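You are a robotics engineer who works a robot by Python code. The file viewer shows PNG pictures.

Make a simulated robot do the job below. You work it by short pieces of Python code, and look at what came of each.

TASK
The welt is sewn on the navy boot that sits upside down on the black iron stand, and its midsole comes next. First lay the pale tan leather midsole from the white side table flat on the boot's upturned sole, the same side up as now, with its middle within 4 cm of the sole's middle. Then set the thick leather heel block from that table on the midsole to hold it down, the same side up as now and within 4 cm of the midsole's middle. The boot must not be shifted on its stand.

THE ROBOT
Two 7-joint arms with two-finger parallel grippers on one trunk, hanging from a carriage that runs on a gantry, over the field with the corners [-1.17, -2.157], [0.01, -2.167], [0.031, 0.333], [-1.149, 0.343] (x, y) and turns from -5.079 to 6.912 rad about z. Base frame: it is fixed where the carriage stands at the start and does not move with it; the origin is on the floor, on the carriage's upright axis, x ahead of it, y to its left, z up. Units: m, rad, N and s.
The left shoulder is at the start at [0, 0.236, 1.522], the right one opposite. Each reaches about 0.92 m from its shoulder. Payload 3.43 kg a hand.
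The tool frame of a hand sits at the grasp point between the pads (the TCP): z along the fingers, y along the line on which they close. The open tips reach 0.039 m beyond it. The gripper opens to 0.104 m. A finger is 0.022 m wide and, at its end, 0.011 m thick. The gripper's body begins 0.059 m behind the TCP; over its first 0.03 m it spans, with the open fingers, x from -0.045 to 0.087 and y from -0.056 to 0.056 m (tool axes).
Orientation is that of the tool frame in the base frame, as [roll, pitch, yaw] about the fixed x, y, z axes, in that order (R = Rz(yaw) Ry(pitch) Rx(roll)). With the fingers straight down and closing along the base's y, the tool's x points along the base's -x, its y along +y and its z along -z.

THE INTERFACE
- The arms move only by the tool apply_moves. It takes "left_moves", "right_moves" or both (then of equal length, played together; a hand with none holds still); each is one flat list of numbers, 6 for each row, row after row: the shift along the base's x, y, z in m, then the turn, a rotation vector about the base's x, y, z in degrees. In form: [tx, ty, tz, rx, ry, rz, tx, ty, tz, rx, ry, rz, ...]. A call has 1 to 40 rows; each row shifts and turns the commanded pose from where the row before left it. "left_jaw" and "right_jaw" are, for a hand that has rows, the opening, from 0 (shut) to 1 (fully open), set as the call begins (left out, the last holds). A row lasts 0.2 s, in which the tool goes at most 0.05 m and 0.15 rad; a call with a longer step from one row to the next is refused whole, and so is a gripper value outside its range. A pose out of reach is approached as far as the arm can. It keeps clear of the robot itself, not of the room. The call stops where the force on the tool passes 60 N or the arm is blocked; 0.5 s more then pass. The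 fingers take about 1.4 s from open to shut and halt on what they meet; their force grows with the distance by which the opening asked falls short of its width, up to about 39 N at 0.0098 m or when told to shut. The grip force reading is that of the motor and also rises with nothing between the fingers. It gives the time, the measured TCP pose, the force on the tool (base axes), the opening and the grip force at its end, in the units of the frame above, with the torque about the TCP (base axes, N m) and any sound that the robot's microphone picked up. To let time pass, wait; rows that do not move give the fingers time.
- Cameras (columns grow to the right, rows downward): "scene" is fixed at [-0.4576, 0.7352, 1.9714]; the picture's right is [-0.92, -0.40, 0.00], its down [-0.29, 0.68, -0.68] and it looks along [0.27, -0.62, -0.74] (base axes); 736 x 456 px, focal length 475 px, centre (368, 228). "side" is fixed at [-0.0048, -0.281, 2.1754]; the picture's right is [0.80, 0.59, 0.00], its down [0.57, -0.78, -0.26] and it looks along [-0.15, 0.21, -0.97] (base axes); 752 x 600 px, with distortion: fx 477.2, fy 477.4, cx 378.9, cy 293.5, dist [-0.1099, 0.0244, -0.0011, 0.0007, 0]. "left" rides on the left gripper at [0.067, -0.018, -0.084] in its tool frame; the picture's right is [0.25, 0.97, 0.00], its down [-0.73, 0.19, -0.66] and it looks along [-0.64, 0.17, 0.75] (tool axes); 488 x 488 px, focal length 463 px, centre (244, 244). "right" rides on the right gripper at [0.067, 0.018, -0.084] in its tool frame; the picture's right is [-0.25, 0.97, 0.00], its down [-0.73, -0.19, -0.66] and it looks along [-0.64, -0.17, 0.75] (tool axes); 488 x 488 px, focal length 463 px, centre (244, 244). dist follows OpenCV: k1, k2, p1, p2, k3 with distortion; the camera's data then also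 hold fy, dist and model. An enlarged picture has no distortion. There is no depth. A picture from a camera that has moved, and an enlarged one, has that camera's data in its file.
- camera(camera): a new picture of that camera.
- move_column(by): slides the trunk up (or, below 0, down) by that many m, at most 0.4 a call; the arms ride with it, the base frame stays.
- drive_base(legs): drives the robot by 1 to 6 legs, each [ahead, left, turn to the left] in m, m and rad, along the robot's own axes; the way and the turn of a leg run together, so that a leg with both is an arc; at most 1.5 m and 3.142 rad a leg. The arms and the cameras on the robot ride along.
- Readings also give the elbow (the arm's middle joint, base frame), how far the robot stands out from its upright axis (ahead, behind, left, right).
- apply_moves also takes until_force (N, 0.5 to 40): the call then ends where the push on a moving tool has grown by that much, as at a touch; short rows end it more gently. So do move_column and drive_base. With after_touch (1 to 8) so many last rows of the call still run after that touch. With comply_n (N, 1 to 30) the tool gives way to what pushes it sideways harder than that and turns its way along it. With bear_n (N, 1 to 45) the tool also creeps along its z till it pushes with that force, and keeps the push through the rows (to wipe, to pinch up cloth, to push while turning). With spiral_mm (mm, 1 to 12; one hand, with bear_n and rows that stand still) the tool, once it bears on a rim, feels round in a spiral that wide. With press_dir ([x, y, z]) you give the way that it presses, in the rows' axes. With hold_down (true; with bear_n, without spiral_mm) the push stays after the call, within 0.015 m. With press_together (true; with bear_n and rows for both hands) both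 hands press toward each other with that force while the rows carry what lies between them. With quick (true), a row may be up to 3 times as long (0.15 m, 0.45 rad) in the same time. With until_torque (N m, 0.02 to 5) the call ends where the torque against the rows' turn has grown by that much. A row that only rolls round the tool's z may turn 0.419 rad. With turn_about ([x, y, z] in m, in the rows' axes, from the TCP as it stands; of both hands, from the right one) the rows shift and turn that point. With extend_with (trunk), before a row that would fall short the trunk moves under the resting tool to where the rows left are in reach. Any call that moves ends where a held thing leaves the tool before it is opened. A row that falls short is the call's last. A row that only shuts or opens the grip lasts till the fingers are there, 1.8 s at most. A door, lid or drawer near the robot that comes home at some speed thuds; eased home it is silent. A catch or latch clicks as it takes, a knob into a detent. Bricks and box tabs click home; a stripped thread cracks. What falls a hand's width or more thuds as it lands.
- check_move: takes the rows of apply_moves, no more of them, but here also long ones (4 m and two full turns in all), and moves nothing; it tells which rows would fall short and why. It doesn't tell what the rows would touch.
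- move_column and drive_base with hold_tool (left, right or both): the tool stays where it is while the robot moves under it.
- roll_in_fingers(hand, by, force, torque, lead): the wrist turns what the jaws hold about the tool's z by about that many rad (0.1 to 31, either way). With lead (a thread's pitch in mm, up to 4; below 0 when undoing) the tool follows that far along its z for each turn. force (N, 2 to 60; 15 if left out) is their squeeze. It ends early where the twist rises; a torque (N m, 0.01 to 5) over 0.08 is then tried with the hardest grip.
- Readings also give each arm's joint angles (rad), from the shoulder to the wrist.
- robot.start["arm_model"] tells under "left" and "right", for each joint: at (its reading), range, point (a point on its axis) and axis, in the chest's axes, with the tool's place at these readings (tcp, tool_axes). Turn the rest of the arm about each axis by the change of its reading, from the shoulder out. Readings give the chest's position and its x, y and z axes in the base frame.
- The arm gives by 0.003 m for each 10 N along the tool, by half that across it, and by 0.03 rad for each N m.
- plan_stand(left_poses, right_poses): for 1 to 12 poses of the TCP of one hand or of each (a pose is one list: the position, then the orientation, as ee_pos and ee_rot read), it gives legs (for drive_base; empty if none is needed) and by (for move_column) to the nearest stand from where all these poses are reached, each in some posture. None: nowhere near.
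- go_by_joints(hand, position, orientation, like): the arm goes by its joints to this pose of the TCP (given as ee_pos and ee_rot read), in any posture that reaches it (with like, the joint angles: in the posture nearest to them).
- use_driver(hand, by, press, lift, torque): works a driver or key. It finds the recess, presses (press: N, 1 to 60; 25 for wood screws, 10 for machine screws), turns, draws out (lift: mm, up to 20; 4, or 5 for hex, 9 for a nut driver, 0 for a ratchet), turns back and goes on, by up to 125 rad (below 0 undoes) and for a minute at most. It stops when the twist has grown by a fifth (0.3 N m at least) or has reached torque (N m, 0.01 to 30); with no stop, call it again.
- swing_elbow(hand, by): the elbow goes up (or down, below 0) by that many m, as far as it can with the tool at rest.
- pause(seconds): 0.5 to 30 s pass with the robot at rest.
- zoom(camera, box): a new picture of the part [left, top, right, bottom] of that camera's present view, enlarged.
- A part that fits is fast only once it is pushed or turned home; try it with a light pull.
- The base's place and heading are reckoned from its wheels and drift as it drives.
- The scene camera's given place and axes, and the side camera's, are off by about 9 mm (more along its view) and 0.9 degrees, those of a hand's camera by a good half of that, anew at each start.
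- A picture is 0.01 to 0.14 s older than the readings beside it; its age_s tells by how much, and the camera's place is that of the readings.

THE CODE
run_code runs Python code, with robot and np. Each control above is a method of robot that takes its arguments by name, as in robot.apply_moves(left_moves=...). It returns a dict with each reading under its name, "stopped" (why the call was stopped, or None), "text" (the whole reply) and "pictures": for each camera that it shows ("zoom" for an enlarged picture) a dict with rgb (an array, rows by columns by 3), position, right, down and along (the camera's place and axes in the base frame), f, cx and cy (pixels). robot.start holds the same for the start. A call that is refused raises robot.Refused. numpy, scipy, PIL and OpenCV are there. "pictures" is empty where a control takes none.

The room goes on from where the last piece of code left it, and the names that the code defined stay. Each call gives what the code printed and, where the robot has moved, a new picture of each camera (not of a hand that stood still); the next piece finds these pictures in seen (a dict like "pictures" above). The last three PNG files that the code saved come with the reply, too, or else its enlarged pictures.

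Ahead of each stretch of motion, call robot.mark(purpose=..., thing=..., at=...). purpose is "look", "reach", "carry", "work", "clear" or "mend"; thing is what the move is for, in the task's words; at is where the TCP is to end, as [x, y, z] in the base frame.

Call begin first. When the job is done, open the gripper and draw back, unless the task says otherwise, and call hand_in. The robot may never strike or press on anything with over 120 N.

Request:
begin()

```text
The code runs in /workdir/runs/start0.
t: 0.0
left_ee_pos: [0.2962, 0.3722, 1.2136]
left_ee_rot: [3.14, -0.001, 3.141]
left_wrist_force: [-0.4, -0.4, 0.3]
left_moment: [0.02, 0.03, 0.0]
left_grip_width: 0.104
left_finger_force: 0.1
left_joint angles: [0.431, -1.002, 1.456, 1.545, 2.025, 2.663, 1.592]
left_elbow: [-0.0275, 0.2251, 1.3016]
right_ee_pos: [0.5489, 0.042, 1.2537]
right_ee_rot: [3.141, 0.0, -3.141]
right_wrist_force: [0.6, -0.3, 0.0]
right_moment: [-0.01, 0.02, 0.01]
right_grip_width: 0.1039
right_finger_force: 0.2
right_joint angles: [-0.469, 0.89, -0.141, 1.306, 1.873, 2.833, 2.342]
right_elbow: [0.2328, -0.1155, 1.3266]
trunk travel left (down, up): [-0.535, 0.105]
robot x, y, heading: [0.0008, -0.0003, 0.001]
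stands out: [0.611, 0.211, 0.439, 0.331]
chest position: [-0.0005, -0.0008, 1.522]
chest axes: [[1.0, 0.0, 0.0], [0.0, 1.0, 0.0], [0.0, 0.0, 1.0]]
at 0 s; pictures: scene, right, left, side
```

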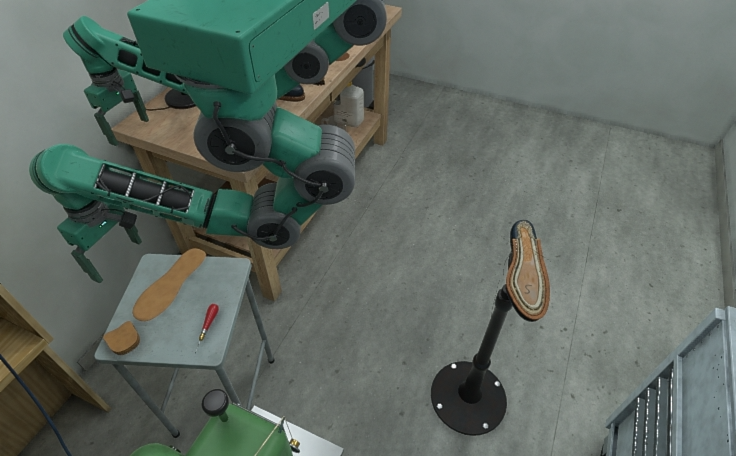

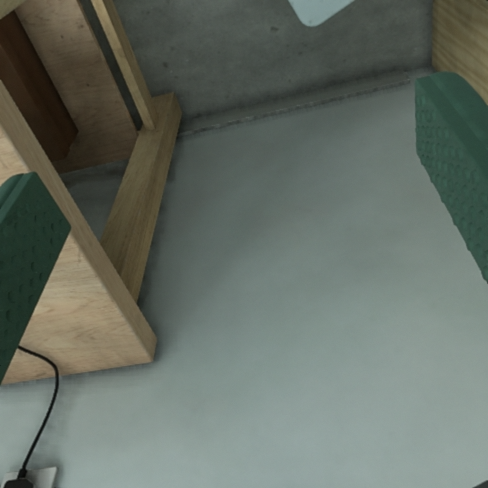

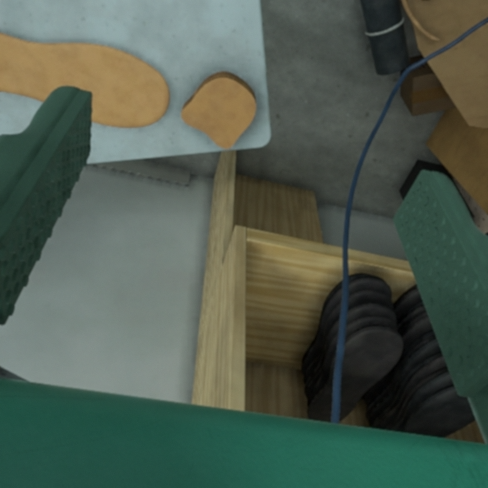

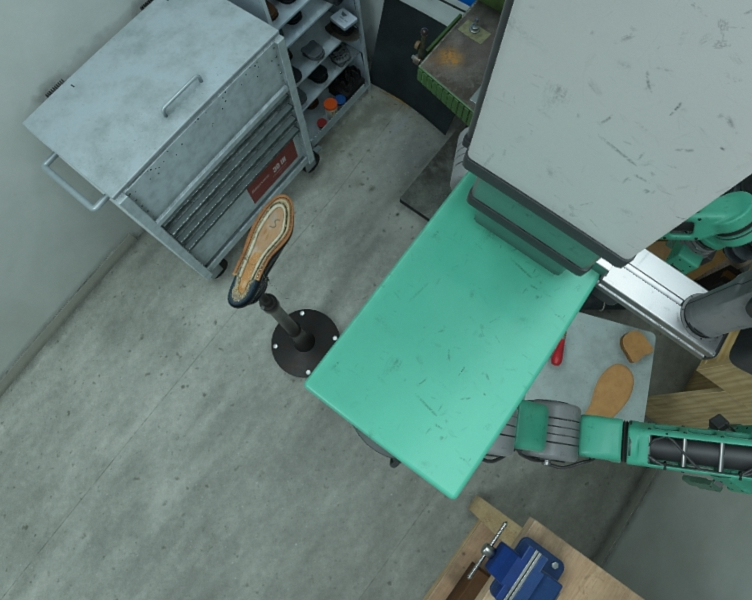

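```python
import json
from PIL import Image
print(robot.start.keys())
for k,v in robot.start['pictures'].items():
    print(k,{a:b for a,b in v.items() if a!='rgb'})
print(robot.start['arm_model'])
Z={}
Z['sc_tab']=robot.zoom(camera='scene',box=[85,235,265,375])['pictures']['zoom']
Z['sd_tab']=robot.zoom(camera='side',box=[530,300,680,450])['pictures']['zoom']
Z['l_tab']=robot.zoom(camera='left',box=[0,0,290,200])['pictures']['zoom']
for k,v in Z.items():
    print(k,v['rgb'].shape,{a:b for a,b in v.items() if a!='rgb'})
```

```text
dict_keys(['stopped', 'text', 't', 'left_ee_pos', 'left_ee_rot', 'left_wrist_force', 'left_moment', 'left_grip_width', 'left_finger_force', 'left_joint angles', 'left_elbow', 'right_ee_pos', 'right_ee_rot', 'right_wrist_force', 'right_moment', 'right_grip_width', 'right_finger_force', 'right_joint angles', 'right_elbow', 'trunk travel left (down, up)', 'robot x, y, heading', 'stands out', 'chest position', 'chest axes', 'pictures', 'arm_model'])
scene {'position': array([-0.4576,  0.7352,  1.9714]), 'right': array([-0.9171, -0.3986,  0.    ]), 'down': array([-0.2938,  0.6759, -0.6759]), 'along': array([ 0.2694, -0.6199, -0.737 ]), 'f': 474.8, 'cx': 368.0, 'cy': 228.0, 'age_s': 0.037}
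right {'position': array([0.4801, 0.0606, 1.337 ]), 'right': array([ 2.512e-01,  9.679e-01, -2.000e-04]), 'down': array([ 0.7297, -0.1892,  0.657 ]), 'along': array([ 0.6359, -0.1651, -0.7539]), 'f': 463.4, 'cx': 244.0, 'cy': 244.0, 'age_s': 0.039}
left {'position': array([0.2284, 0.3545, 1.2986]), 'right': array([-2.520e-01,  9.677e-01,  6.000e-04]), 'down': array([0.7287, 0.1894, 0.6581]), 'along': array([ 0.6367,  0.1662, -0.7529]), 'f': 463.4, 'cx': 244.0, 'cy': 244.0, 'age_s': 0.02}
side {'position': array([-0.0048, -0.281 ,  2.1754]), 'right': array([0.8042, 0.5943, 0.    ]), 'down': array([ 0.5739, -0.7766, -0.2597]), 'along': array([-0.1543,  0.2088, -0.9657]), 'f': 477.2, 'cx': 378.9, 'cy': 293.5, 'fy': 477.4, 'dist': array([-0.1099,  0.0244, -0.0011,  0.0007,  0.    ]), 'model': 'radial', 'age_s': 0.052}
{'left': {'at': [0.43179, -1.0013, 1.45613, 1.54444, 2.02441, 2.6632, 1.59261], 'range': [[-1.8675, 1.8675], [-1.15192, 2.16421], [-0.45379, 1.65806], [0.03491, 2.56563], [-2.86234, 2.86234], [-2.86234, 2.86234], [-3.00197, 3.00197]], 'point': [[0.0, 0.2359, 0.1028], [0.0, 0.2359, 0.0], [-0.1237, 0.1789, -0.0872], [-0.0285, 0.2228, -0.2159], [0.0852, 0.2751, -0.2], [0.2967, 0.3726, -0.0936], [0.2967, 0.3726, -0.1636]], 'axis': [[0.0, 0.0, 1.0], [0.4184, -0.9082, 0.0], [0.4184, -0.9082, 0.0], [0.4184, -0.9082, 0.0], [-0.8261, -0.3806, -0.4156], [-0.8658, 0.019, 0.5001], [-0.0001, 0.0, 1.0]], 'slides': [False, False, False, False, False, False, False], 'tcp': [0.2967, 0.3726, -0.3081], 'tool_axes': [[-1.0, 0.0001, -0.0001], [0.0001, 1.0, 0.0], [0.0001, 0.0, -1.0]]}, 'right': {'at': [-0.46984, 0.89029, -0.14137, 1.30463, 1.87309, 2.83232, 2.34276], 'range': [[-1.8675, 1.8675], [-1.15192, 2.16421], [-0.45379, 1.65806], [0.03491, 2.56563], [-2.86234, 2.86234], [-2.86234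, 2.86234], [-3.00197, 3.00197]], 'point': [[0.0, -0.2359, 0.1028], [0.0, -0.2359, 0.0], [0.1121, -0.179, -0.1017], [0.2348, -0.1167, -0.1946], [0.3455, -0.0605, -0.1719], [0.5477, 0.0421, -0.0529], [0.5477, 0.0422, -0.1229]], 'axis': [[0.0, 0.0, -1.0], [0.4527, -0.8917, 0.0], [0.4527, -0.8917, 0.0], [0.4527, -0.8917, 0.0], [0.7897, 0.4009, 0.4643], [0.6206, 0.6042, -0.4999], [0.0002, 0.0003, -1.0]], 'slides': [False, False, False, False, False, False, False], 'tcp': [0.5477, 0.0422, -0.2674], 'tool_axes': [[-1.0, 0.0, -0.0002], [0.0, 1.0, 0.0003], [0.0002, 0.0003, -1.0]]}}
sc_tab (456, 736, 3) {'position': array([-0.4576,  0.7352,  1.9714]), 'right': array([-0.9171, -0.3986,  0.    ]), 'down': array([-0.2938,  0.6759, -0.6759]), 'along': array([ 0.2694, -0.6199, -0.737 ]), 'f': 1546.3, 'cx': 996.6, 'cy': -22.8, 'age_s': 0.037}
sd_tab (599, 752, 3) {'position': array([-0.0048, -0.281 ,  2.1754]), 'right': array([0.8042, 0.5943, 0.    ]), 'down': array([ 0.5739, -0.7766, -0.2597]), 'along': array([-0.1543,  0.2088, -0.9657]), 'f': 1796.4, 'cx': -510.4, 'cy': -25.0, 'age_s': 0.052}
l_tab (488, 488, 3) {'position': array([0.2284, 0.3545, 1.2986]), 'right': array([-2.520e-01,  9.677e-01,  6.000e-04]), 'down': array([0.7287, 0.1894, 0.6581]), 'along': array([ 0.6367,  0.1662, -0.7529]), 'f': 779.8, 'cx': 410.6, 'cy': 410.6, 'age_s': 0.02}
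at 0 s; pictures: 002_zoom.png, 003_zoom.png, 004_zoom.png
```

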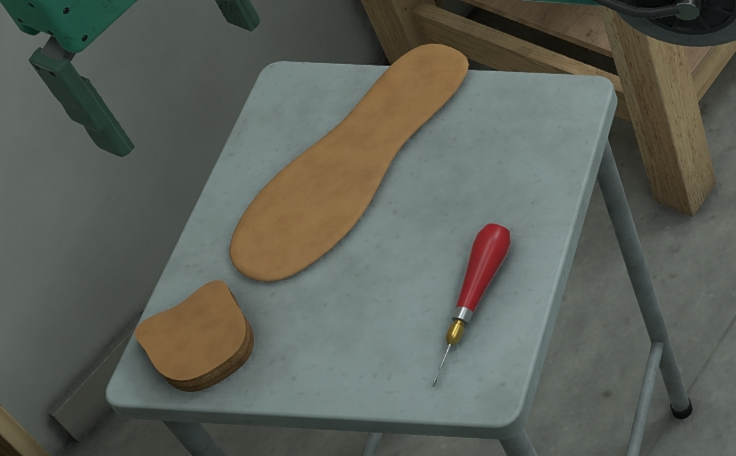

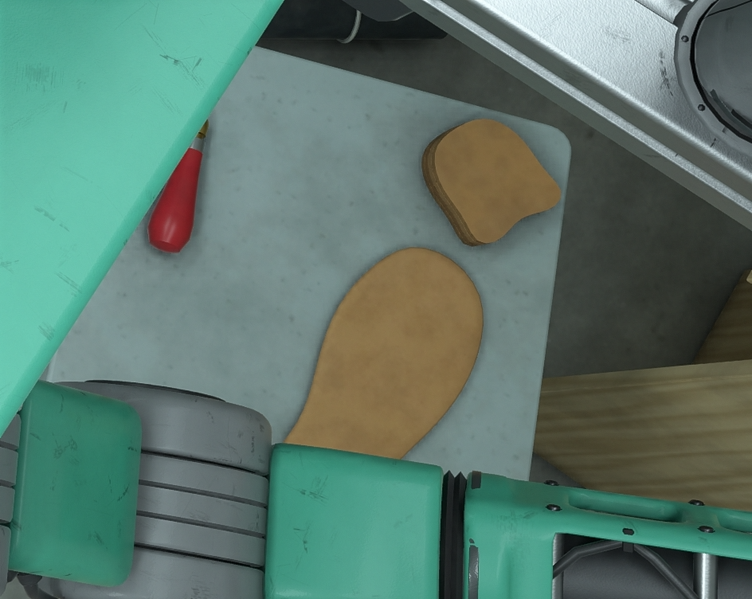

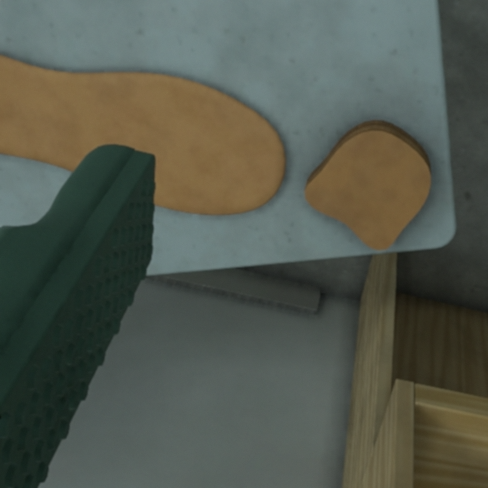

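```python
Z['sc_boot']=robot.zoom(camera='scene',box=[440,210,630,330])['pictures']['zoom']
Z['sd_boot']=robot.zoom(camera='side',box=[185,185,345,315])['pictures']['zoom']
Z['sc_over']=robot.zoom(camera='scene',box=[135,235,258,311])['pictures']['zoom']
for k,v in Z.items():
    print(k,v['rgb'].shape,{a:b for a,b in v.items() if a in('f','cx','cy')})
```

```text
sc_tab (456, 736, 3) {'f': 1546.3, 'cx': 996.6, 'cy': -22.8}
sd_tab (599, 752, 3) {'f': 1796.4, 'cx': -510.4, 'cy': -25.0}
l_tab (488, 488, 3) {'f': 779.8, 'cx': 410.6, 'cy': 410.6}
sc_boot (456, 736, 3) {'f': 1804.1, 'cx': -266.6, 'cy': 68.4}
sd_boot (599, 752, 3) {'f': 2149.4, 'cx': 900.0, 'cy': 499.8}
sc_over (456, 736, 3) {'f': 2840.8, 'cx': 1394.2, 'cy': -41.3}
at 0 s; pictures: 005_zoom.png, 006_zoom.png, 007_zoom.png
```

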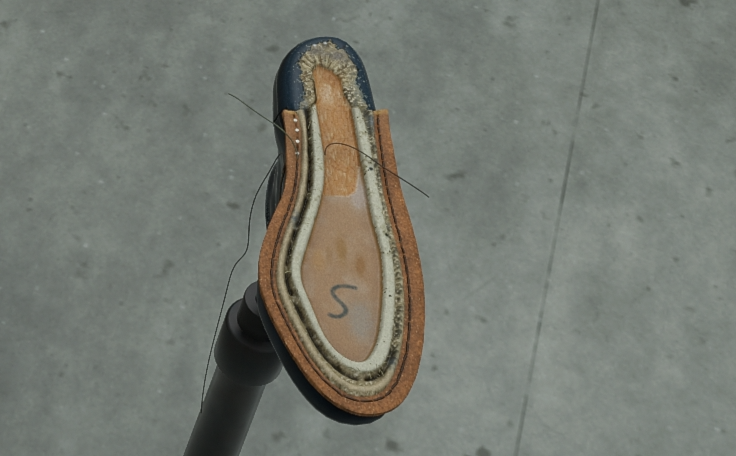

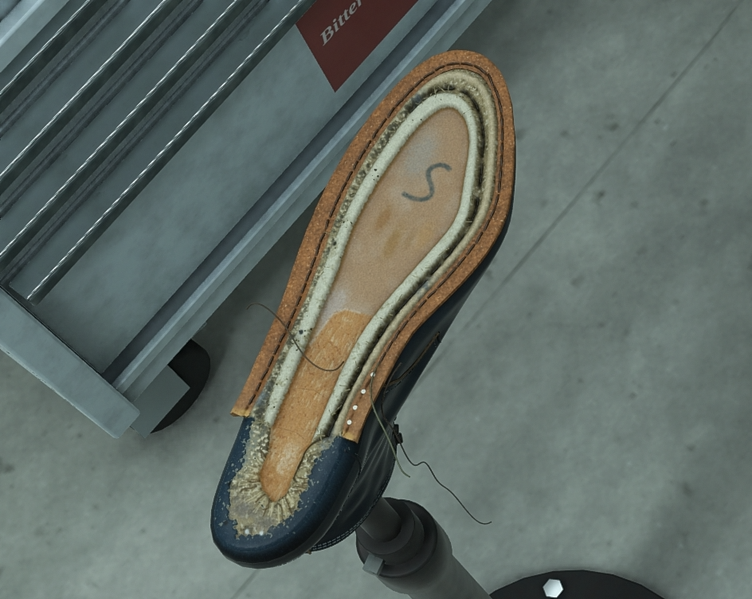

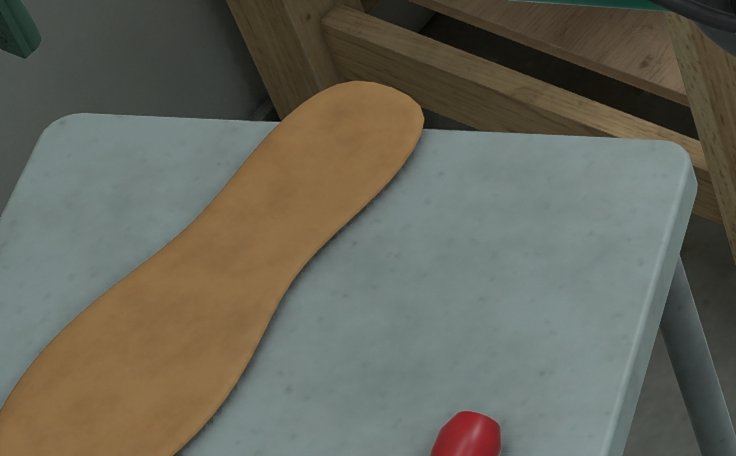

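```python
import cv2
from scipy.spatial.transform import Rotation as Rot
def ray(c,u,v):
    if 'dist' in c and c['dist'] is not None:
        K=np.array([[c['f'],0,c['cx']],[0,c.get('fy',c['f']),c['cy']],[0,0,1]])
        x,y=cv2.undistortPoints(np.array([[[u,v]]],float),K,np.array(c['dist'],float))[0,0]
    else:
        x=(u-c['cx'])/c['f'];y=(v-c['cy'])/c['f']
    d=np.array(c['along'])+x*np.array(c['right'])+y*np.array(c['down'])
    return np.array(c['position'],float),d/np.linalg.norm(d)
def tri(*obs):
    A=np.zeros((3,3));b=np.zeros(3);R=[]
    for c,u,v in obs:
        p,d=ray(c,u,v);M=np.eye(3)-np.outer(d,d);A+=M;b+=M@p;R.append((p,M))
    X=np.linalg.solve(A,b)
    return X.round(4),[round(float(np.linalg.norm(M@(X-p))),4) for p,M in R]
def onz(c,u,v,z):
    p,d=ray(c,u,v);return (p+d*(z-p[2])/d[2])
def proj(c,X):
    X=np.array(X,float)-c['position'];z=X@c['along'];x=X@c['right']/z;y=X@c['down']/z
    if 'dist' in c:
        k1,k2,p1,p2,k3=c['dist'];r2=x*x+y*y;s=1+k1*r2+k2*r2*r2+k3*r2**3
        x,y=x*s+2*p1*x*y+p2*(r2+2*x*x),y*s+p1*(r2+2*y*y)+2*p2*x*y
    return np.array([c['cx']+c['f']*x,c['cy']+c.get('fy',c['f'])*y]).T
S0=robot.start['pictures']
a,b,l=Z['sc_tab'],Z['sd_tab'],Z['l_tab']
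print('table corner',tri((a,109,402),(b,566,132),(l,451,243)))
print('heel corner1',tri((a,135,329),(b,560,198),(l,381,249)))
print('heel corner2',tri((a,221,281),(b,482,243),(l,306,194)))
print('toe',tri((a,253,279),(b,432,249),(l,285,168)))
print('awl end',tri((a,495,228),(b,169,249)))
print('awl ferrule',tri((a,462,314),(b,197,145)))
a2,b2=Z['sc_boot'],Z['sd_boot']
print('welt end 1',tri((a2,283,111),(b2,359,441)))
print('welt end 2',tri((a2,388,111),(b2,231,413)))
print('S end',tri((a2,356,288),(b2,403,194)),tri((a2,329,314),(b2,450,167)))
print('toe',tri((a2,370,415),(b2,470,51)))
print('inner toe',tri((a2,360,361),(b2,452,108)))
print('inner heel',tri((a2,319,66),(b2,272,502)))
print('shank',tri((a2,327,194),(b2,367,316)),tri((a2,355,194),(b2,332,314)))
print('nails',tri((a2,296,121),(b2,349,422)),tri((a2,298,152),(b2,372,375)))
print('base bolts',tri((S0['scene'],485,425),(S0['side'],302,314)),tri((S0['scene'],439,405),(S0['side'],335,338)),tri((S0['scene'],453,365),(S0['side'],308,372)),tri((S0['scene'],497,383),(S0['side'],275,346)))
```

```text
table corner (array([0.5455, 0.4611, 0.696 ]), [0.0161, 0.0141, 0.012])
heel corner1 (array([0.5606, 0.4014, 0.7132]), [0.0144, 0.014, 0.0139])
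heel corner2 (array([0.5278, 0.3312, 0.7103]), [0.0165, 0.0143, 0.0139])
toe (array([0.5108, 0.3112, 0.6954]), [0.0143, 0.0069, 0.0128])
awl end (array([0.3291, 0.1714, 0.7107]), [0.0129, 0.0129])
awl ferrule (array([0.3044, 0.2598, 0.7057]), [0.0135, 0.0135])
welt end 1 (array([-0.4694, -0.1861,  1.008 ]), [0.0109, 0.0109])
welt end 2 (array([-0.5384, -0.2163,  1.0075]), [0.0101, 0.0101])
S end (array([-0.5462, -0.0544,  1.0063]), [0.0098, 0.0098]) (array([-0.5338, -0.0253,  1.0084]), [0.0097, 0.0097])
toe (array([-0.5717,  0.0397,  1.0083]), [0.0094, 0.0094])
inner toe (array([-0.5576,  0.0042,  1.0094]), [0.0107, 0.0107])
inner heel (array([-0.4854, -0.2423,  1.006 ]), [0.0098, 0.0098])
shank (array([-0.5138, -0.1252,  1.0066]), [0.0097, 0.0097]) (array([-0.5319, -0.1357,  1.0035]), [0.0093, 0.0093])
nails (array([-0.4805, -0.1807,  1.0082]), [0.0101, 0.0101]) (array([-0.4875, -0.1515,  1.0097]), [0.0101, 0.0101])
base bolts (array([-0.5972, -0.1087, -0.0039]), [0.0137, 0.0137]) (array([-0.4001, -0.1075,  0.0092]), [0.0134, 0.0134]) (array([-0.4027, -0.3039,  0.009 ]), [0.0129, 0.0129]) (array([-0.601 , -0.302 ,  0.0031]), [0.0131, 0.0131])
at 0 s; pictures: none, as the robot has not moved
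```

```python
Z['sc_toe']=robot.zoom(camera='scene',box=[85,295,185,365])['pictures']['zoom']
Z['sc_lf']=robot.zoom(camera='scene',box=[40,195,170,290])['pictures']['zoom']
Z['sc_rf']=robot.zoom(camera='scene',box=[60,60,180,150])['pictures']['zoom']
print('bench corner far',tri((S0['scene'],113,128),(S0['right'],155,361)))
print('bench corner near',tri((S0['scene'],247,172),(S0['side'],530,517)))
```

```text
bench corner far (array([ 0.9029, -0.1634,  1.002 ]), [0.0105, 0.0105])
bench corner near (array([ 0.4449, -0.2541,  0.8825]), [0.0105, 0.0105])
at 0 s; pictures: 008_zoom.png, 009_zoom.png, 010_zoom.png
```

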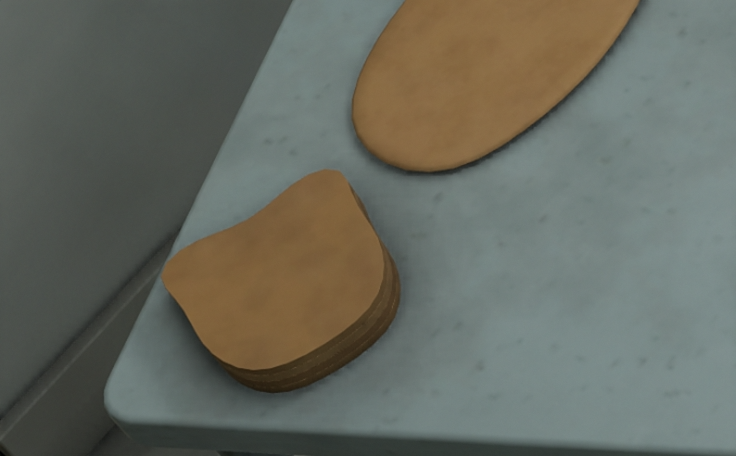

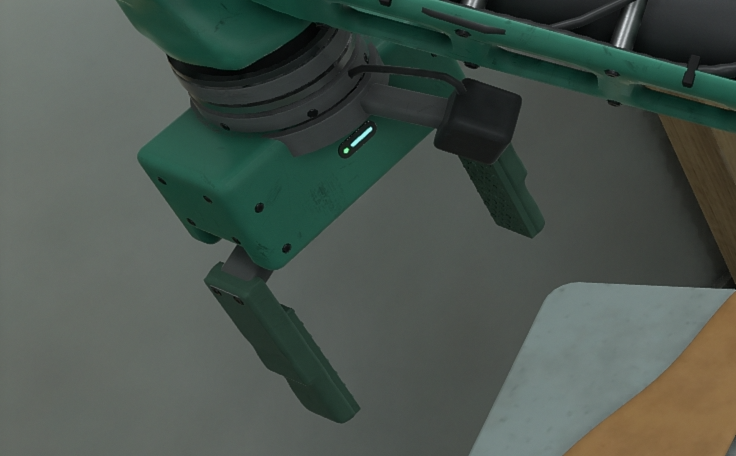

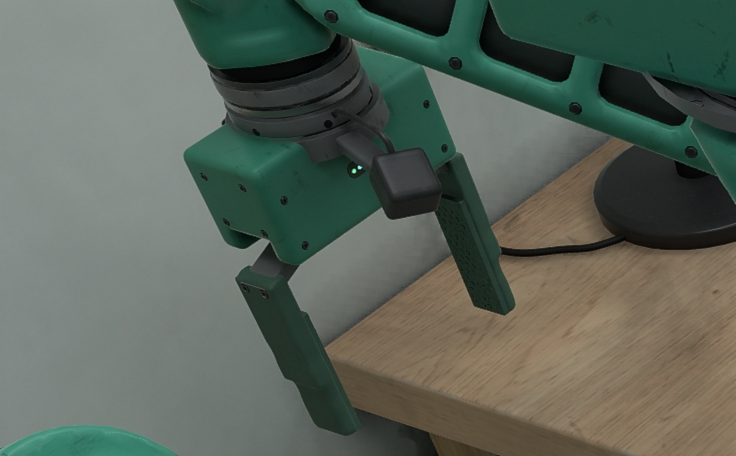

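```python
from PIL import ImageDraw
def Rm(rpy): return Rot.from_euler('xyz',rpy).as_matrix()
def tips(pos,rpy,w=0.104):
    R=Rm(rpy);P=[]
    for sy in(1,-1):
        for dy in(0,0.011):
            for sx in(1,-1):
                P.append(np.array(pos)+R@np.array([sx*0.011,sy*(w/2+dy),0.039]))
    return np.array(P)
st=robot.start
def draw(c,P,name,r=2):
    im=Image.fromarray(c['rgb']);d=ImageDraw.Draw(im)
    for i,X in enumerate(P):
        u,v=proj(c,X);d.ellipse([u-r,v-r,u+r,v+r],fill='red');d.text((u+3,v),str(i),fill='yellow')
    im.save(name)
PL=tips(st['left_ee_pos'],st['left_ee_rot']);PR=tips(st['right_ee_pos'],st['right_ee_rot'])
draw(Z['sc_lf'],PL,'a.png');draw(Z['sc_rf'],PR,'b.png');draw(S0['left'],PL,'c.png')
print(proj(Z['sc_lf'],PL).round(0),proj(Z['sc_rf'],PR).round(0),proj(S0['left'],PL).round(0),proj(S0['right'],PR).round(0))
```

```text
[[335. 414.]
 [296. 398.]
 [315. 434.]
 [276. 417.]
 [505. 246.]
 [468. 231.]
 [522. 229.]
 [485. 215.]] [[332. 430.]
 [299. 419.]
 [316. 442.]
 [283. 431.]
 [474. 319.]
 [442. 310.]
 [488. 308.]
 [456. 299.]] [[419. 155.]
 [386. 211.]
 [451. 163.]
 [416. 218.]
 [ 66.  69.]
 [ 66. 141.]
 [ 23.  58.]
 [ 27. 132.]] [[420.  77.]
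 [421. 148.]
 [463.  66.]
 [460. 140.]
 [ 67. 162.]
 [ 99. 218.]
 [ 35. 170.]
 [ 70. 224.]]
at 0 s; pictures: a.png, b.png, c.png
```

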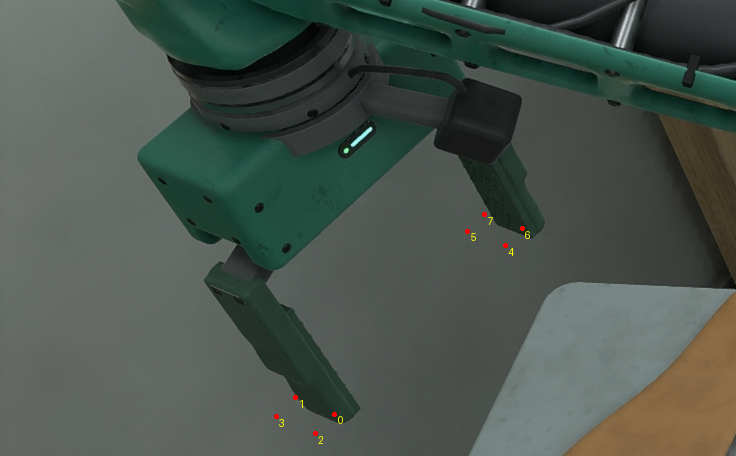

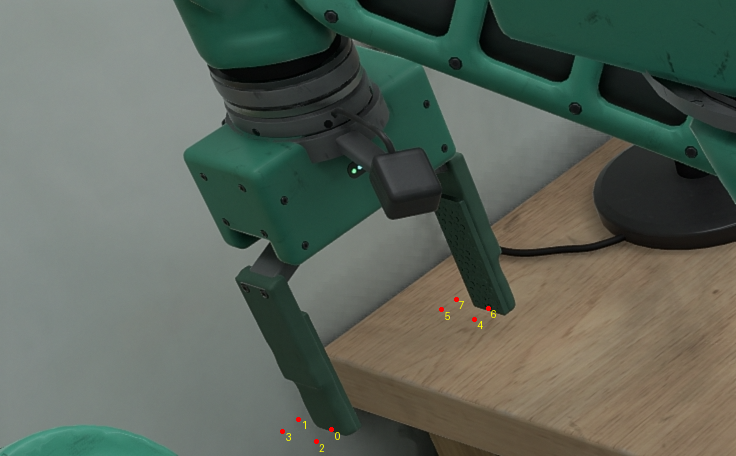

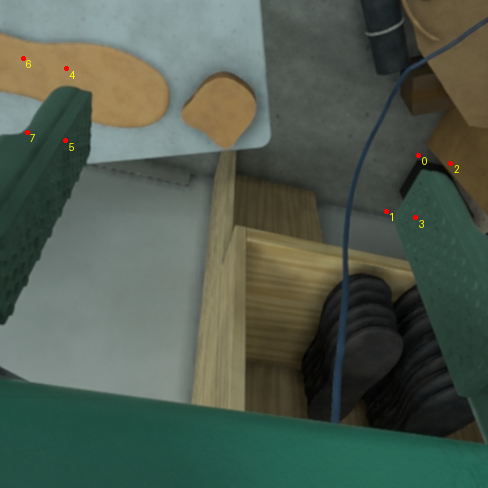

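```python
Z['l_f1']=robot.zoom(camera='left',box=[20,70,130,180])['pictures']['zoom']
Z['l_f2']=robot.zoom(camera='left',box=[370,145,480,255])['pictures']['zoom']
Z['r_f1']=robot.zoom(camera='right',box=[0,150,110,260])['pictures']['zoom']
Z['r_f2']=robot.zoom(camera='right',box=[378,60,488,170])['pictures']['zoom']
Image.fromarray(np.hstack([Z['l_f1']['rgb'],Z['l_f2']['rgb']])).save('a.png')
Image.fromarray(np.hstack([Z['r_f1']['rgb'],Z['r_f2']['rgb']])).save('b.png')
Z['r_tab']=robot.zoom(camera='right',box=[260,0,380,120])['pictures']['zoom']
Image.fromarray(Z['r_tab']['rgb']).save('c.png')
```

```text
at 0 s; pictures: a.png, b.png, c.png
```

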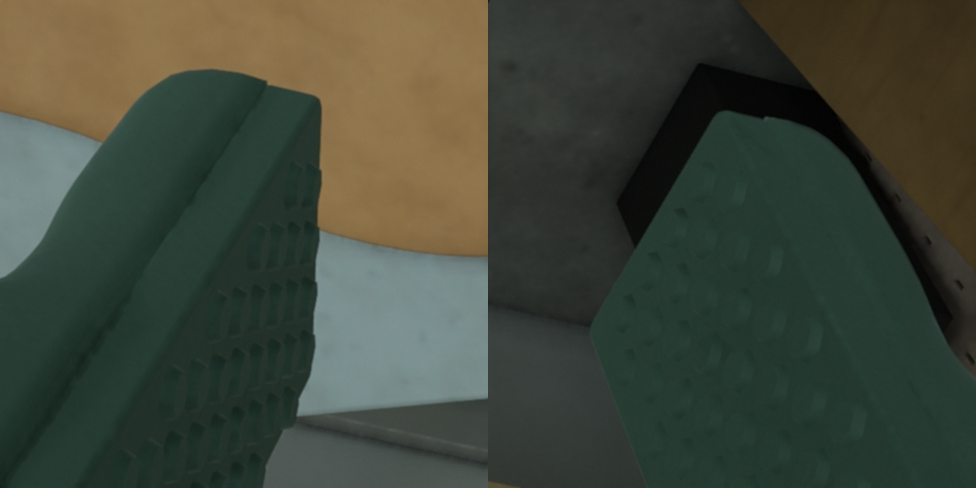

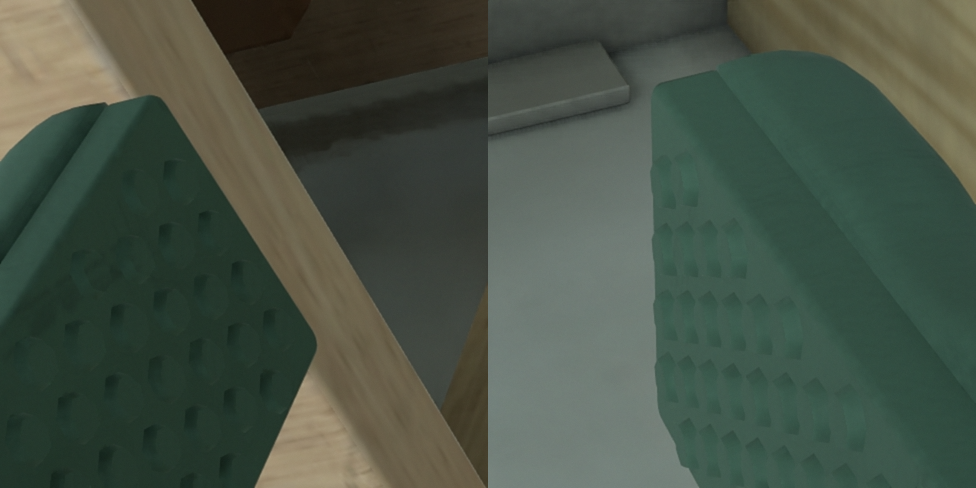

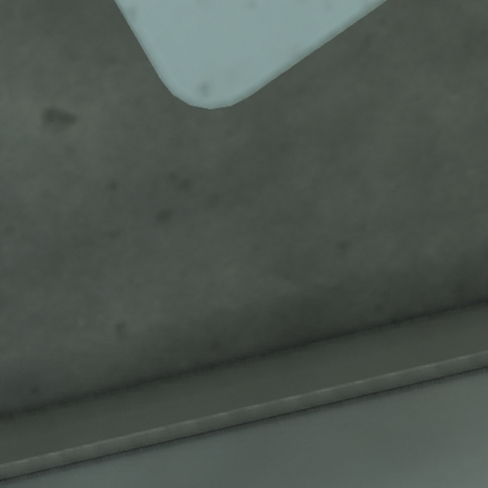

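```python
from scipy.optimize import least_squares
for k,v in Z.items(): v['cam']={'sc':'scene','sd':'side','l':'left','r':'right'}[k.split('_')[0]]
for k,v in S0.items(): v['cam']=k
CAMS=['scene','side','left','right']
COR={k:np.zeros(6) for k in CAMS}
def cc(c,cor=None):
    x=(cor or COR)[c['cam']]
    R=np.array([c['right'],c['down'],c['along']],float).T
    R2=R@Rot.from_rotvec(x[3:]).as_matrix()
    o=dict(c);o['position']=np.array(c['position'])+R@x[:3];o['right'],o['down'],o['along']=R2.T
    return o
known=[(Z['sc_lf'],PL[0],361,408,4),(Z['sc_lf'],PL[2],344,425,5),(Z['sc_lf'],PL[4],534,239,3),(Z['sc_lf'],PL[5],498,225,3),
(Z['sc_rf'],PR[0],360,426,4),(Z['sc_rf'],PR[2],347,437,5),(Z['sc_rf'],PR[4],505,316,3),(Z['sc_rf'],PR[5],473,306,3),
(Z['l_f1'],PL[4],322,96,10),(Z['l_f1'],PL[5],312,375,25),(Z['l_f2'],PL[0],718-488,108,10),(Z['l_f2'],PL[1],588-488,330,10),
(Z['r_f1'],PR[4],157,93,10),(Z['r_f1'],PR[5],319,343,10),(Z['r_f2'],PR[0],651-488,86,10),(Z['r_f2'],PR[1],659-488,412,12)]
a,b,l=Z['sc_tab'],Z['sd_tab'],Z['l_tab'];a2,b2=Z['sc_boot'],Z['sd_boot'];sc,sd=S0['scene'],S0['side']
ties=[
([(a,110,402,4),(b,566,132,4),(l,451,243,3)],None),
([(a,135,329,3),(b,560,198,3),(l,381,249,3)],None),
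([(a,221,281,4),(b,482,243,4),(l,306,194,3)],None),
([(a,253,279,8),(b,432,249,8),(l,285,168,6)],None),
([(a,462,314,3),(b,197,145,3)],None),
([(a,267,64,3),(Z['r_tab'],205,108,8)],None),
([(a2,283,111,2),(b2,359,441,2)],None),([(a2,388,111,2),(b2,231,413,2)],None),
([(a2,356,288,2),(b2,403,194,2)],None),([(a2,329,314,2),(b2,450,167,2)],None),
([(a2,296,121,2),(b2,349,422,2)],None),([(a2,298,152,2),(b2,372,375,2)],None),
([(sc,485,425,1),(sd,302,314,1)],0.02),([(sc,439,405,1),(sd,335,338,1.5)],0.02),([(sc,453,365,1),(sd,308,372,1)],0.02),([(sc,497,383,1),(sd,275,346,1)],0.02),
]
def BA():
    X0=np.array([tri(*[(cc(c),u,v) for c,u,v,s in o])[0] for o,z in ties])
    def res(p):
        cor={k:p[6*i:6*i+6] for i,k in enumerate(CAMS)};X=p[24:].reshape(-1,3);r=[]
        for k in CAMS:
            s=1 if k in('scene','side') else 0.6
            r+=list(cor[k]/(s*np.array([.006,.006,.012,.010,.010,.010])))
        cache={}
        def C(c):
            if id(c) not in cache: cache[id(c)]=cc(c,cor)
            return cache[id(c)]
        for c,P,u,v,s in known: r+=list((proj(C(c),P)-[u,v])/s)
        for (o,z),P in zip(ties,X):
            for c,u,v,s in o: r+=list((proj(C(c),P)-[u,v])/s)
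            if z is not None: r.append((P[2]-z)/0.008)
        return np.array(r)
    s=least_squares(res,np.concatenate([np.concatenate([COR[k] for k in CAMS]),X0.ravel()]),loss='soft_l1',f_scale=2,x_scale=0.01)
    for i,k in enumerate(CAMS): COR[k]=s.x[6*i:6*i+6];print(k,(COR[k][:3]*1000).round(1),np.degrees(COR[k][3:]).round(2))
    print('cost',s.cost,'max',np.abs(s.fun).max());return s.x[24:].reshape(-1,3),s
X,s=BA();print(X.round(4));print(s.fun.round(1))
def ortho(c,z,x0,x1,y0,y1,res=0.001,grid=0.05):
    c=cc(c);xs=np.arange(x0,x1,res);ys=np.arange(y1,y0,-res)
    XX,YY=np.meshgrid(xs,ys);P=np.stack([XX.ravel(),YY.ravel(),np.full(XX.size,z)],1)
    uv=(proj(c,P)-0.5).astype(np.float32)
    im=cv2.remap(c['rgb'],uv[:,0].reshape(XX.shape),uv[:,1].reshape(XX.shape),cv2.INTER_LINEAR)
    if not grid: return im
    im=Image.fromarray(im);d=ImageDraw.Draw(im,'RGBA')
    for x in np.arange(np.ceil(x0/grid)*grid,x1,grid):
        u=(x-x0)/res;d.line([u,0,u,im.size[1]],fill=(255,255,0,80));d.text((u+2,2),'%.2f'%x,fill='yellow')
    for y in np.arange(np.ceil(y0/grid)*grid,y1,grid):
        v=(y1-y)/res;d.line([0,v,im.size[0],v],fill=(255,255,0,80));d.text((2,v+2),'%.2f'%y,fill='yellow')
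    return np.array(im)
zt=X[[0,5],2].mean();print(zt)
Image.fromarray(np.hstack([ortho(c,zt,0.15,0.7,-0.08,0.52) for c in(a,b,l)])).save('a.png')
zb=X[6:12,2].mean();print(zb)
Image.fromarray(np.hstack([ortho(c,zb,-0.66,-0.38,-0.33,0.1,0.0007) for c in(a2,b2)])).save('b.png')
```

```text
scene [-2.4 -2.6 -3.3] [-0.12 -0.4  -0.33]
side [-3.  -2.8  6.1] [ 0.29 -0.32 -0.3 ]
left [-3.4 -3.  -8.7] [-0.11 -0.35  0.03]
right [ 4.9 -3.7  9.9] [ 0.07  0.09 -0.01]
cost 11.344688064973623 max 1.3730129596444438
[[ 0.5372  0.4641  0.7007]
 [ 0.5515  0.4047  0.7192]
 [ 0.5176  0.3348  0.7187]
 [ 0.5009  0.3149  0.7057]
 [ 0.2958  0.2683  0.7125]
 [ 0.6787  0.102   0.6998]
 [-0.4678 -0.1833  1.016 ]
 [-0.536  -0.2138  1.0159]
 [-0.5454 -0.0535  1.0137]
 [-0.5335 -0.0245  1.0156]
 [-0.4789 -0.178   1.0163]
 [-0.4862 -0.1492  1.0176]
 [-0.5981 -0.1029  0.0175]
 [-0.4029 -0.1022  0.0212]
 [-0.4043 -0.2968  0.022 ]
 [-0.6007 -0.2956  0.0202]]
[-0.4 -0.4 -0.3 -0.2 -0.7 -0.6 -0.5 -0.5  0.5  0.5 -0.6 -0.5 -1.  -0.8
 -1.2 -0.3 -1.   0.1  1.4 -1.   1.4  0.2  0.3 -0.   0.8 -0.4  0.2  0.1
 -0.3  0.2 -0.6 -0.   0.9 -0.3  0.1  0.  -0.2 -0.1 -0.2 -0.   0.2 -0.6
 -0.   0.2  0.2 -0.2 -0.5  0.6 -0.  -0.6  0.6  0.5 -0.1 -0.5 -0.2  0.7
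 -0.6 -0.3 -0.1  0.2  0.2 -0.5  0.6  0.4 -0.  -0.2 -0.3  0.8 -0.1  0.4
 -0.4 -0.3 -0.4  0.5  0.2  0.   1.2  0.2  0.  -0.8 -0.3 -0.1 -0.3 -0.
 -0.1  0.  -0.1 -0.1 -0.6  0.1 -0.4 -0.2 -0.1  0.  -0.1 -0.   0.2 -0.
  0.1  0.1  0.3 -0.   0.2  0.1  0.  -0.   0.   0.   0.  -0.   0.   0.
  0.  -0.3  0.1 -0.3 -0.3  0.1  0.1  0.1  0.3  0.1  0.3  0.2  0.2  0.3
  0.2  0.2  0.   0.2  0.1  0. ]
0.700279490257433
1.0158581076820095
at 0 s; pictures: a.png, b.png
```

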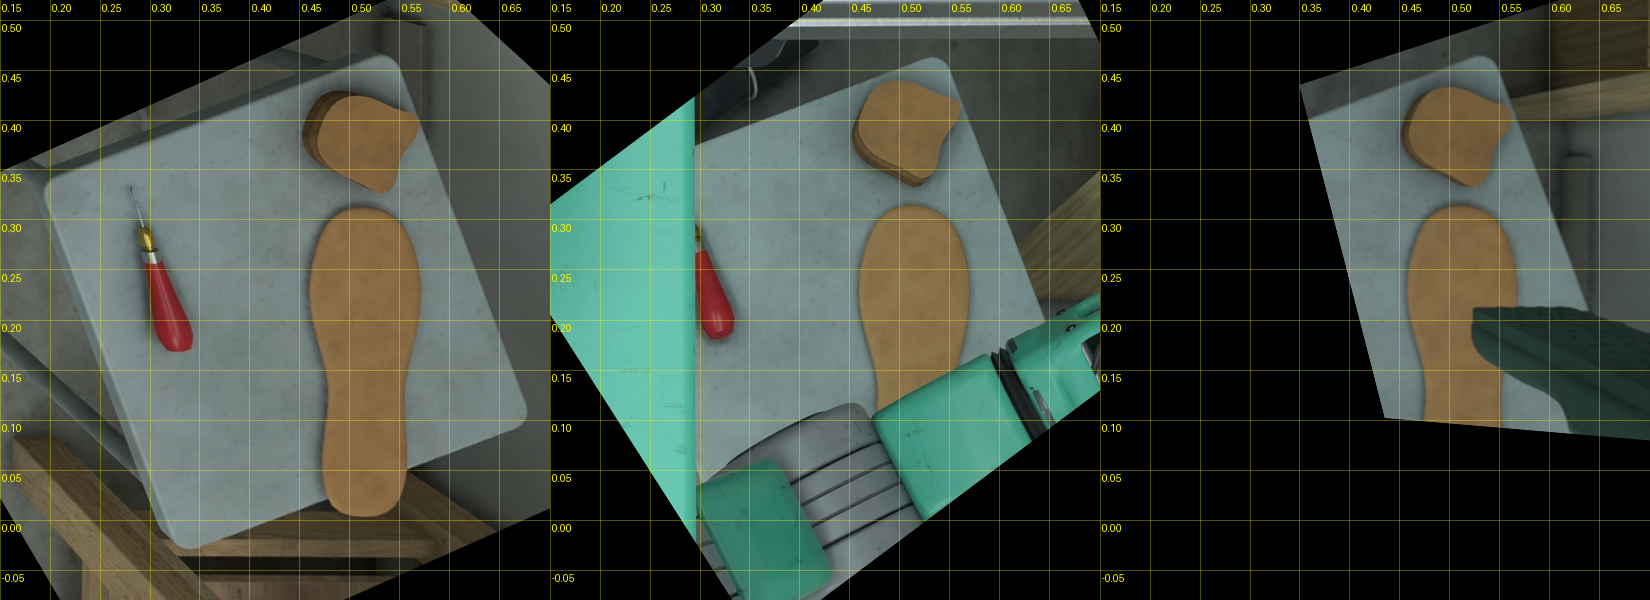

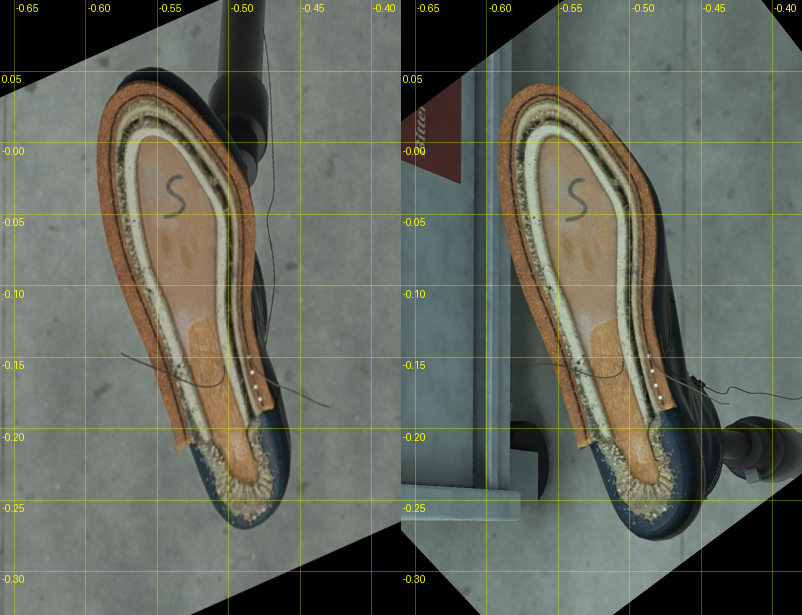

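```python
def T(*obs): return tri(*[(cc(c),u,v) for c,u,v in obs])
print('bench corner far',T((sc,113,128),(S0['right'],155,361)))
print('bench corner near',T((sc,247,172),(sd,530,517)))
def zoom(cam,box):
    c=robot.zoom(camera=cam,box=[int(round(x)) for x in box])['pictures']['zoom'];c['cam']=cam;return c
im=Z['sc_toe']['rgb'][20:200,340:640]
Image.fromarray(np.clip(im.astype(float)*1.5,0,255).astype(np.uint8)).resize((1200,720),Image.BICUBIC).save('a.png')
Z['sc_bench']=zoom('scene',[90,110,330,310]);Z['sd_bench']=zoom('side',[420,440,680,600])
Image.fromarray(Z['sc_bench']['rgb']).save('b.png');Image.fromarray(Z['sd_bench']['rgb']).save('c.png')
```

```text
bench corner far (array([ 0.9509, -0.177 ,  0.9681]), [0.0027, 0.0027])
bench corner near (array([ 0.4398, -0.242 ,  0.887 ]), [0.0025, 0.0025])
at 0 s; pictures: a.png, b.png, c.png
```

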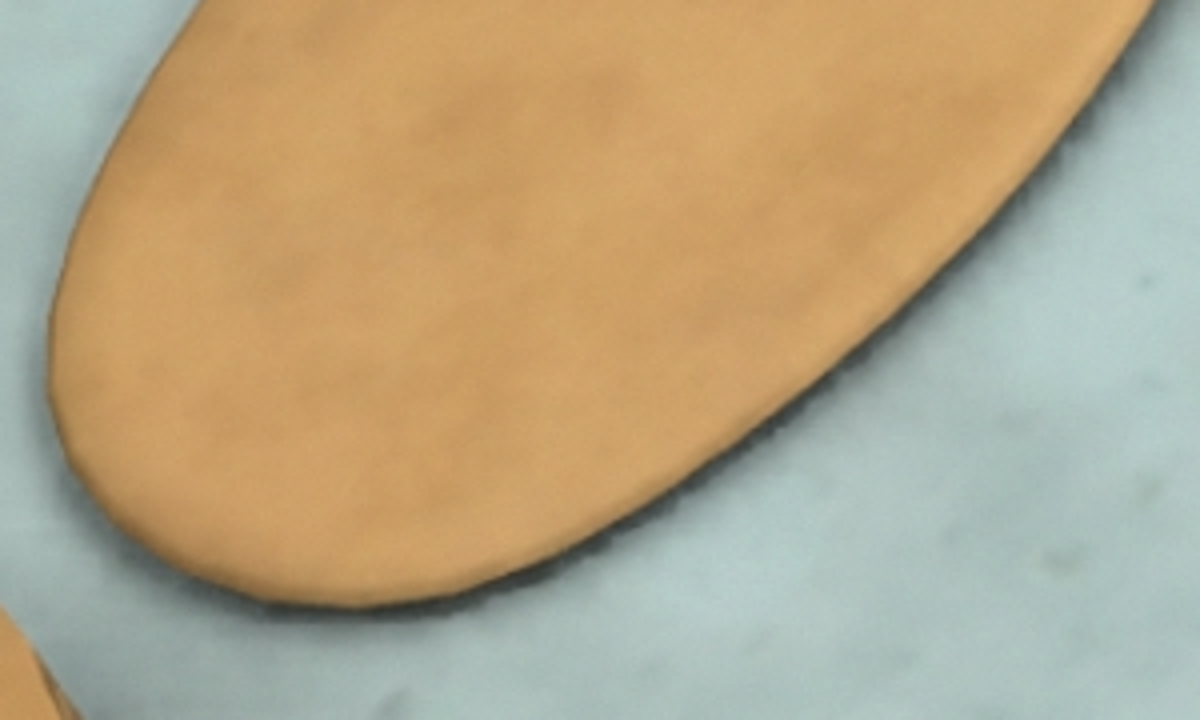

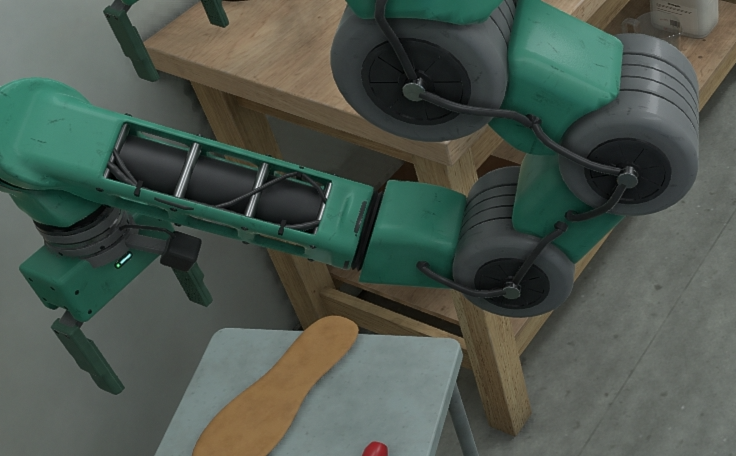

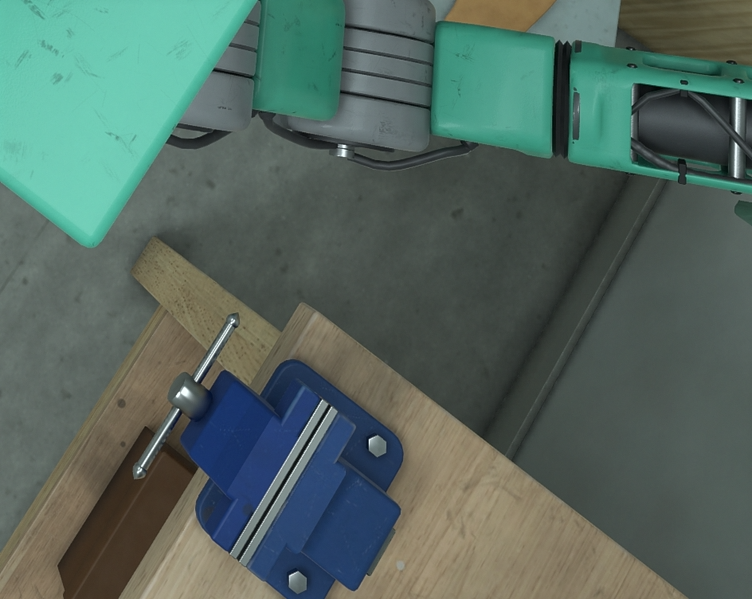

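```python
sb,db=Z['sc_bench'],Z['sd_bench']
print('near corner',T((sb,447,142),(db,302,303)))
print('far corner',T((sb,116,41),(S0['right'],153,362)))
for z in(0.9,0.95,0.97): print(z,onz(cc(db),302,303,z).round(3),onz(cc(db),685,598,z).round(3),onz(cc(sb),116,41,z).round(3),onz(cc(sb),447,142,z).round(3))
print('leg foot side',onz(cc(db),155,237,0).round(3),onz(cc(db),132,272,0).round(3))
print('leg foot scene',onz(cc(sb),514,436,0).round(3),onz(cc(sb),484,424,0).round(3),onz(cc(sb),531,410,0).round(3))
for z in(0.5,0.6,0.7,0.8): print('leg edge',z,onz(cc(db),281,332,z).round(3))
for z in(0.95,1.0,1.05): print('vice handle',z,onz(cc(db),235,315,z).round(3),onz(cc(db),138,477,z).round(3),onz(cc(db),226,371,z).round(3))
Z['sc_m']=zoom('scene',[110,340,350,456]);Z['sd_m']=zoom('side',[360,0,600,230]);Z['sc_cart']=zoom('scene',[520,280,736,456])
```

```text
near corner (array([ 0.4448, -0.2403,  0.8844]), [0.006, 0.006])
far corner (array([ 1.1575, -0.273 ,  0.8338]), [0.0165, 0.0165])
0.9 [ 0.434 -0.243  0.9  ] [ 0.827 -0.244  0.9  ] [ 1.088 -0.217  0.9  ] [ 0.438 -0.225  0.9  ]
0.95 [ 0.416 -0.245  0.95 ] [ 0.794 -0.245  0.95 ] [ 1.016 -0.172  0.95 ] [ 0.397 -0.181  0.95 ]
0.97 [ 0.409 -0.245  0.97 ] [ 0.781 -0.246  0.97 ] [ 0.988 -0.155  0.97 ] [ 0.38  -0.163  0.97 ]
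leg foot side [ 0.508 -0.277  0.   ] [ 0.507 -0.342  0.   ]
leg foot scene [ 0.506 -0.275  0.   ] [ 0.582 -0.275  0.   ] [ 0.507 -0.349  0.   ]
leg edge 0.5 [ 0.57  -0.275  0.5  ]
leg edge 0.6 [ 0.535 -0.275  0.6  ]
leg edge 0.7 [ 0.501 -0.275  0.7  ]
leg edge 0.8 [ 0.466 -0.276  0.8  ]
vice handle 0.95 [ 0.374 -0.289  0.95 ] [ 0.376 -0.447  0.95 ] [ 0.392 -0.332  0.95 ]
vice handle 1.0 [ 0.358 -0.289  1.   ] [ 0.36 -0.44  1.  ] [ 0.375 -0.329  1.   ]
vice handle 1.05 [ 0.342 -0.288  1.05 ] [ 0.344 -0.433  1.05 ] [ 0.359 -0.327  1.05 ]
at 0 s; pictures: 018_zoom.png, 019_zoom.png, 020_zoom.png
```

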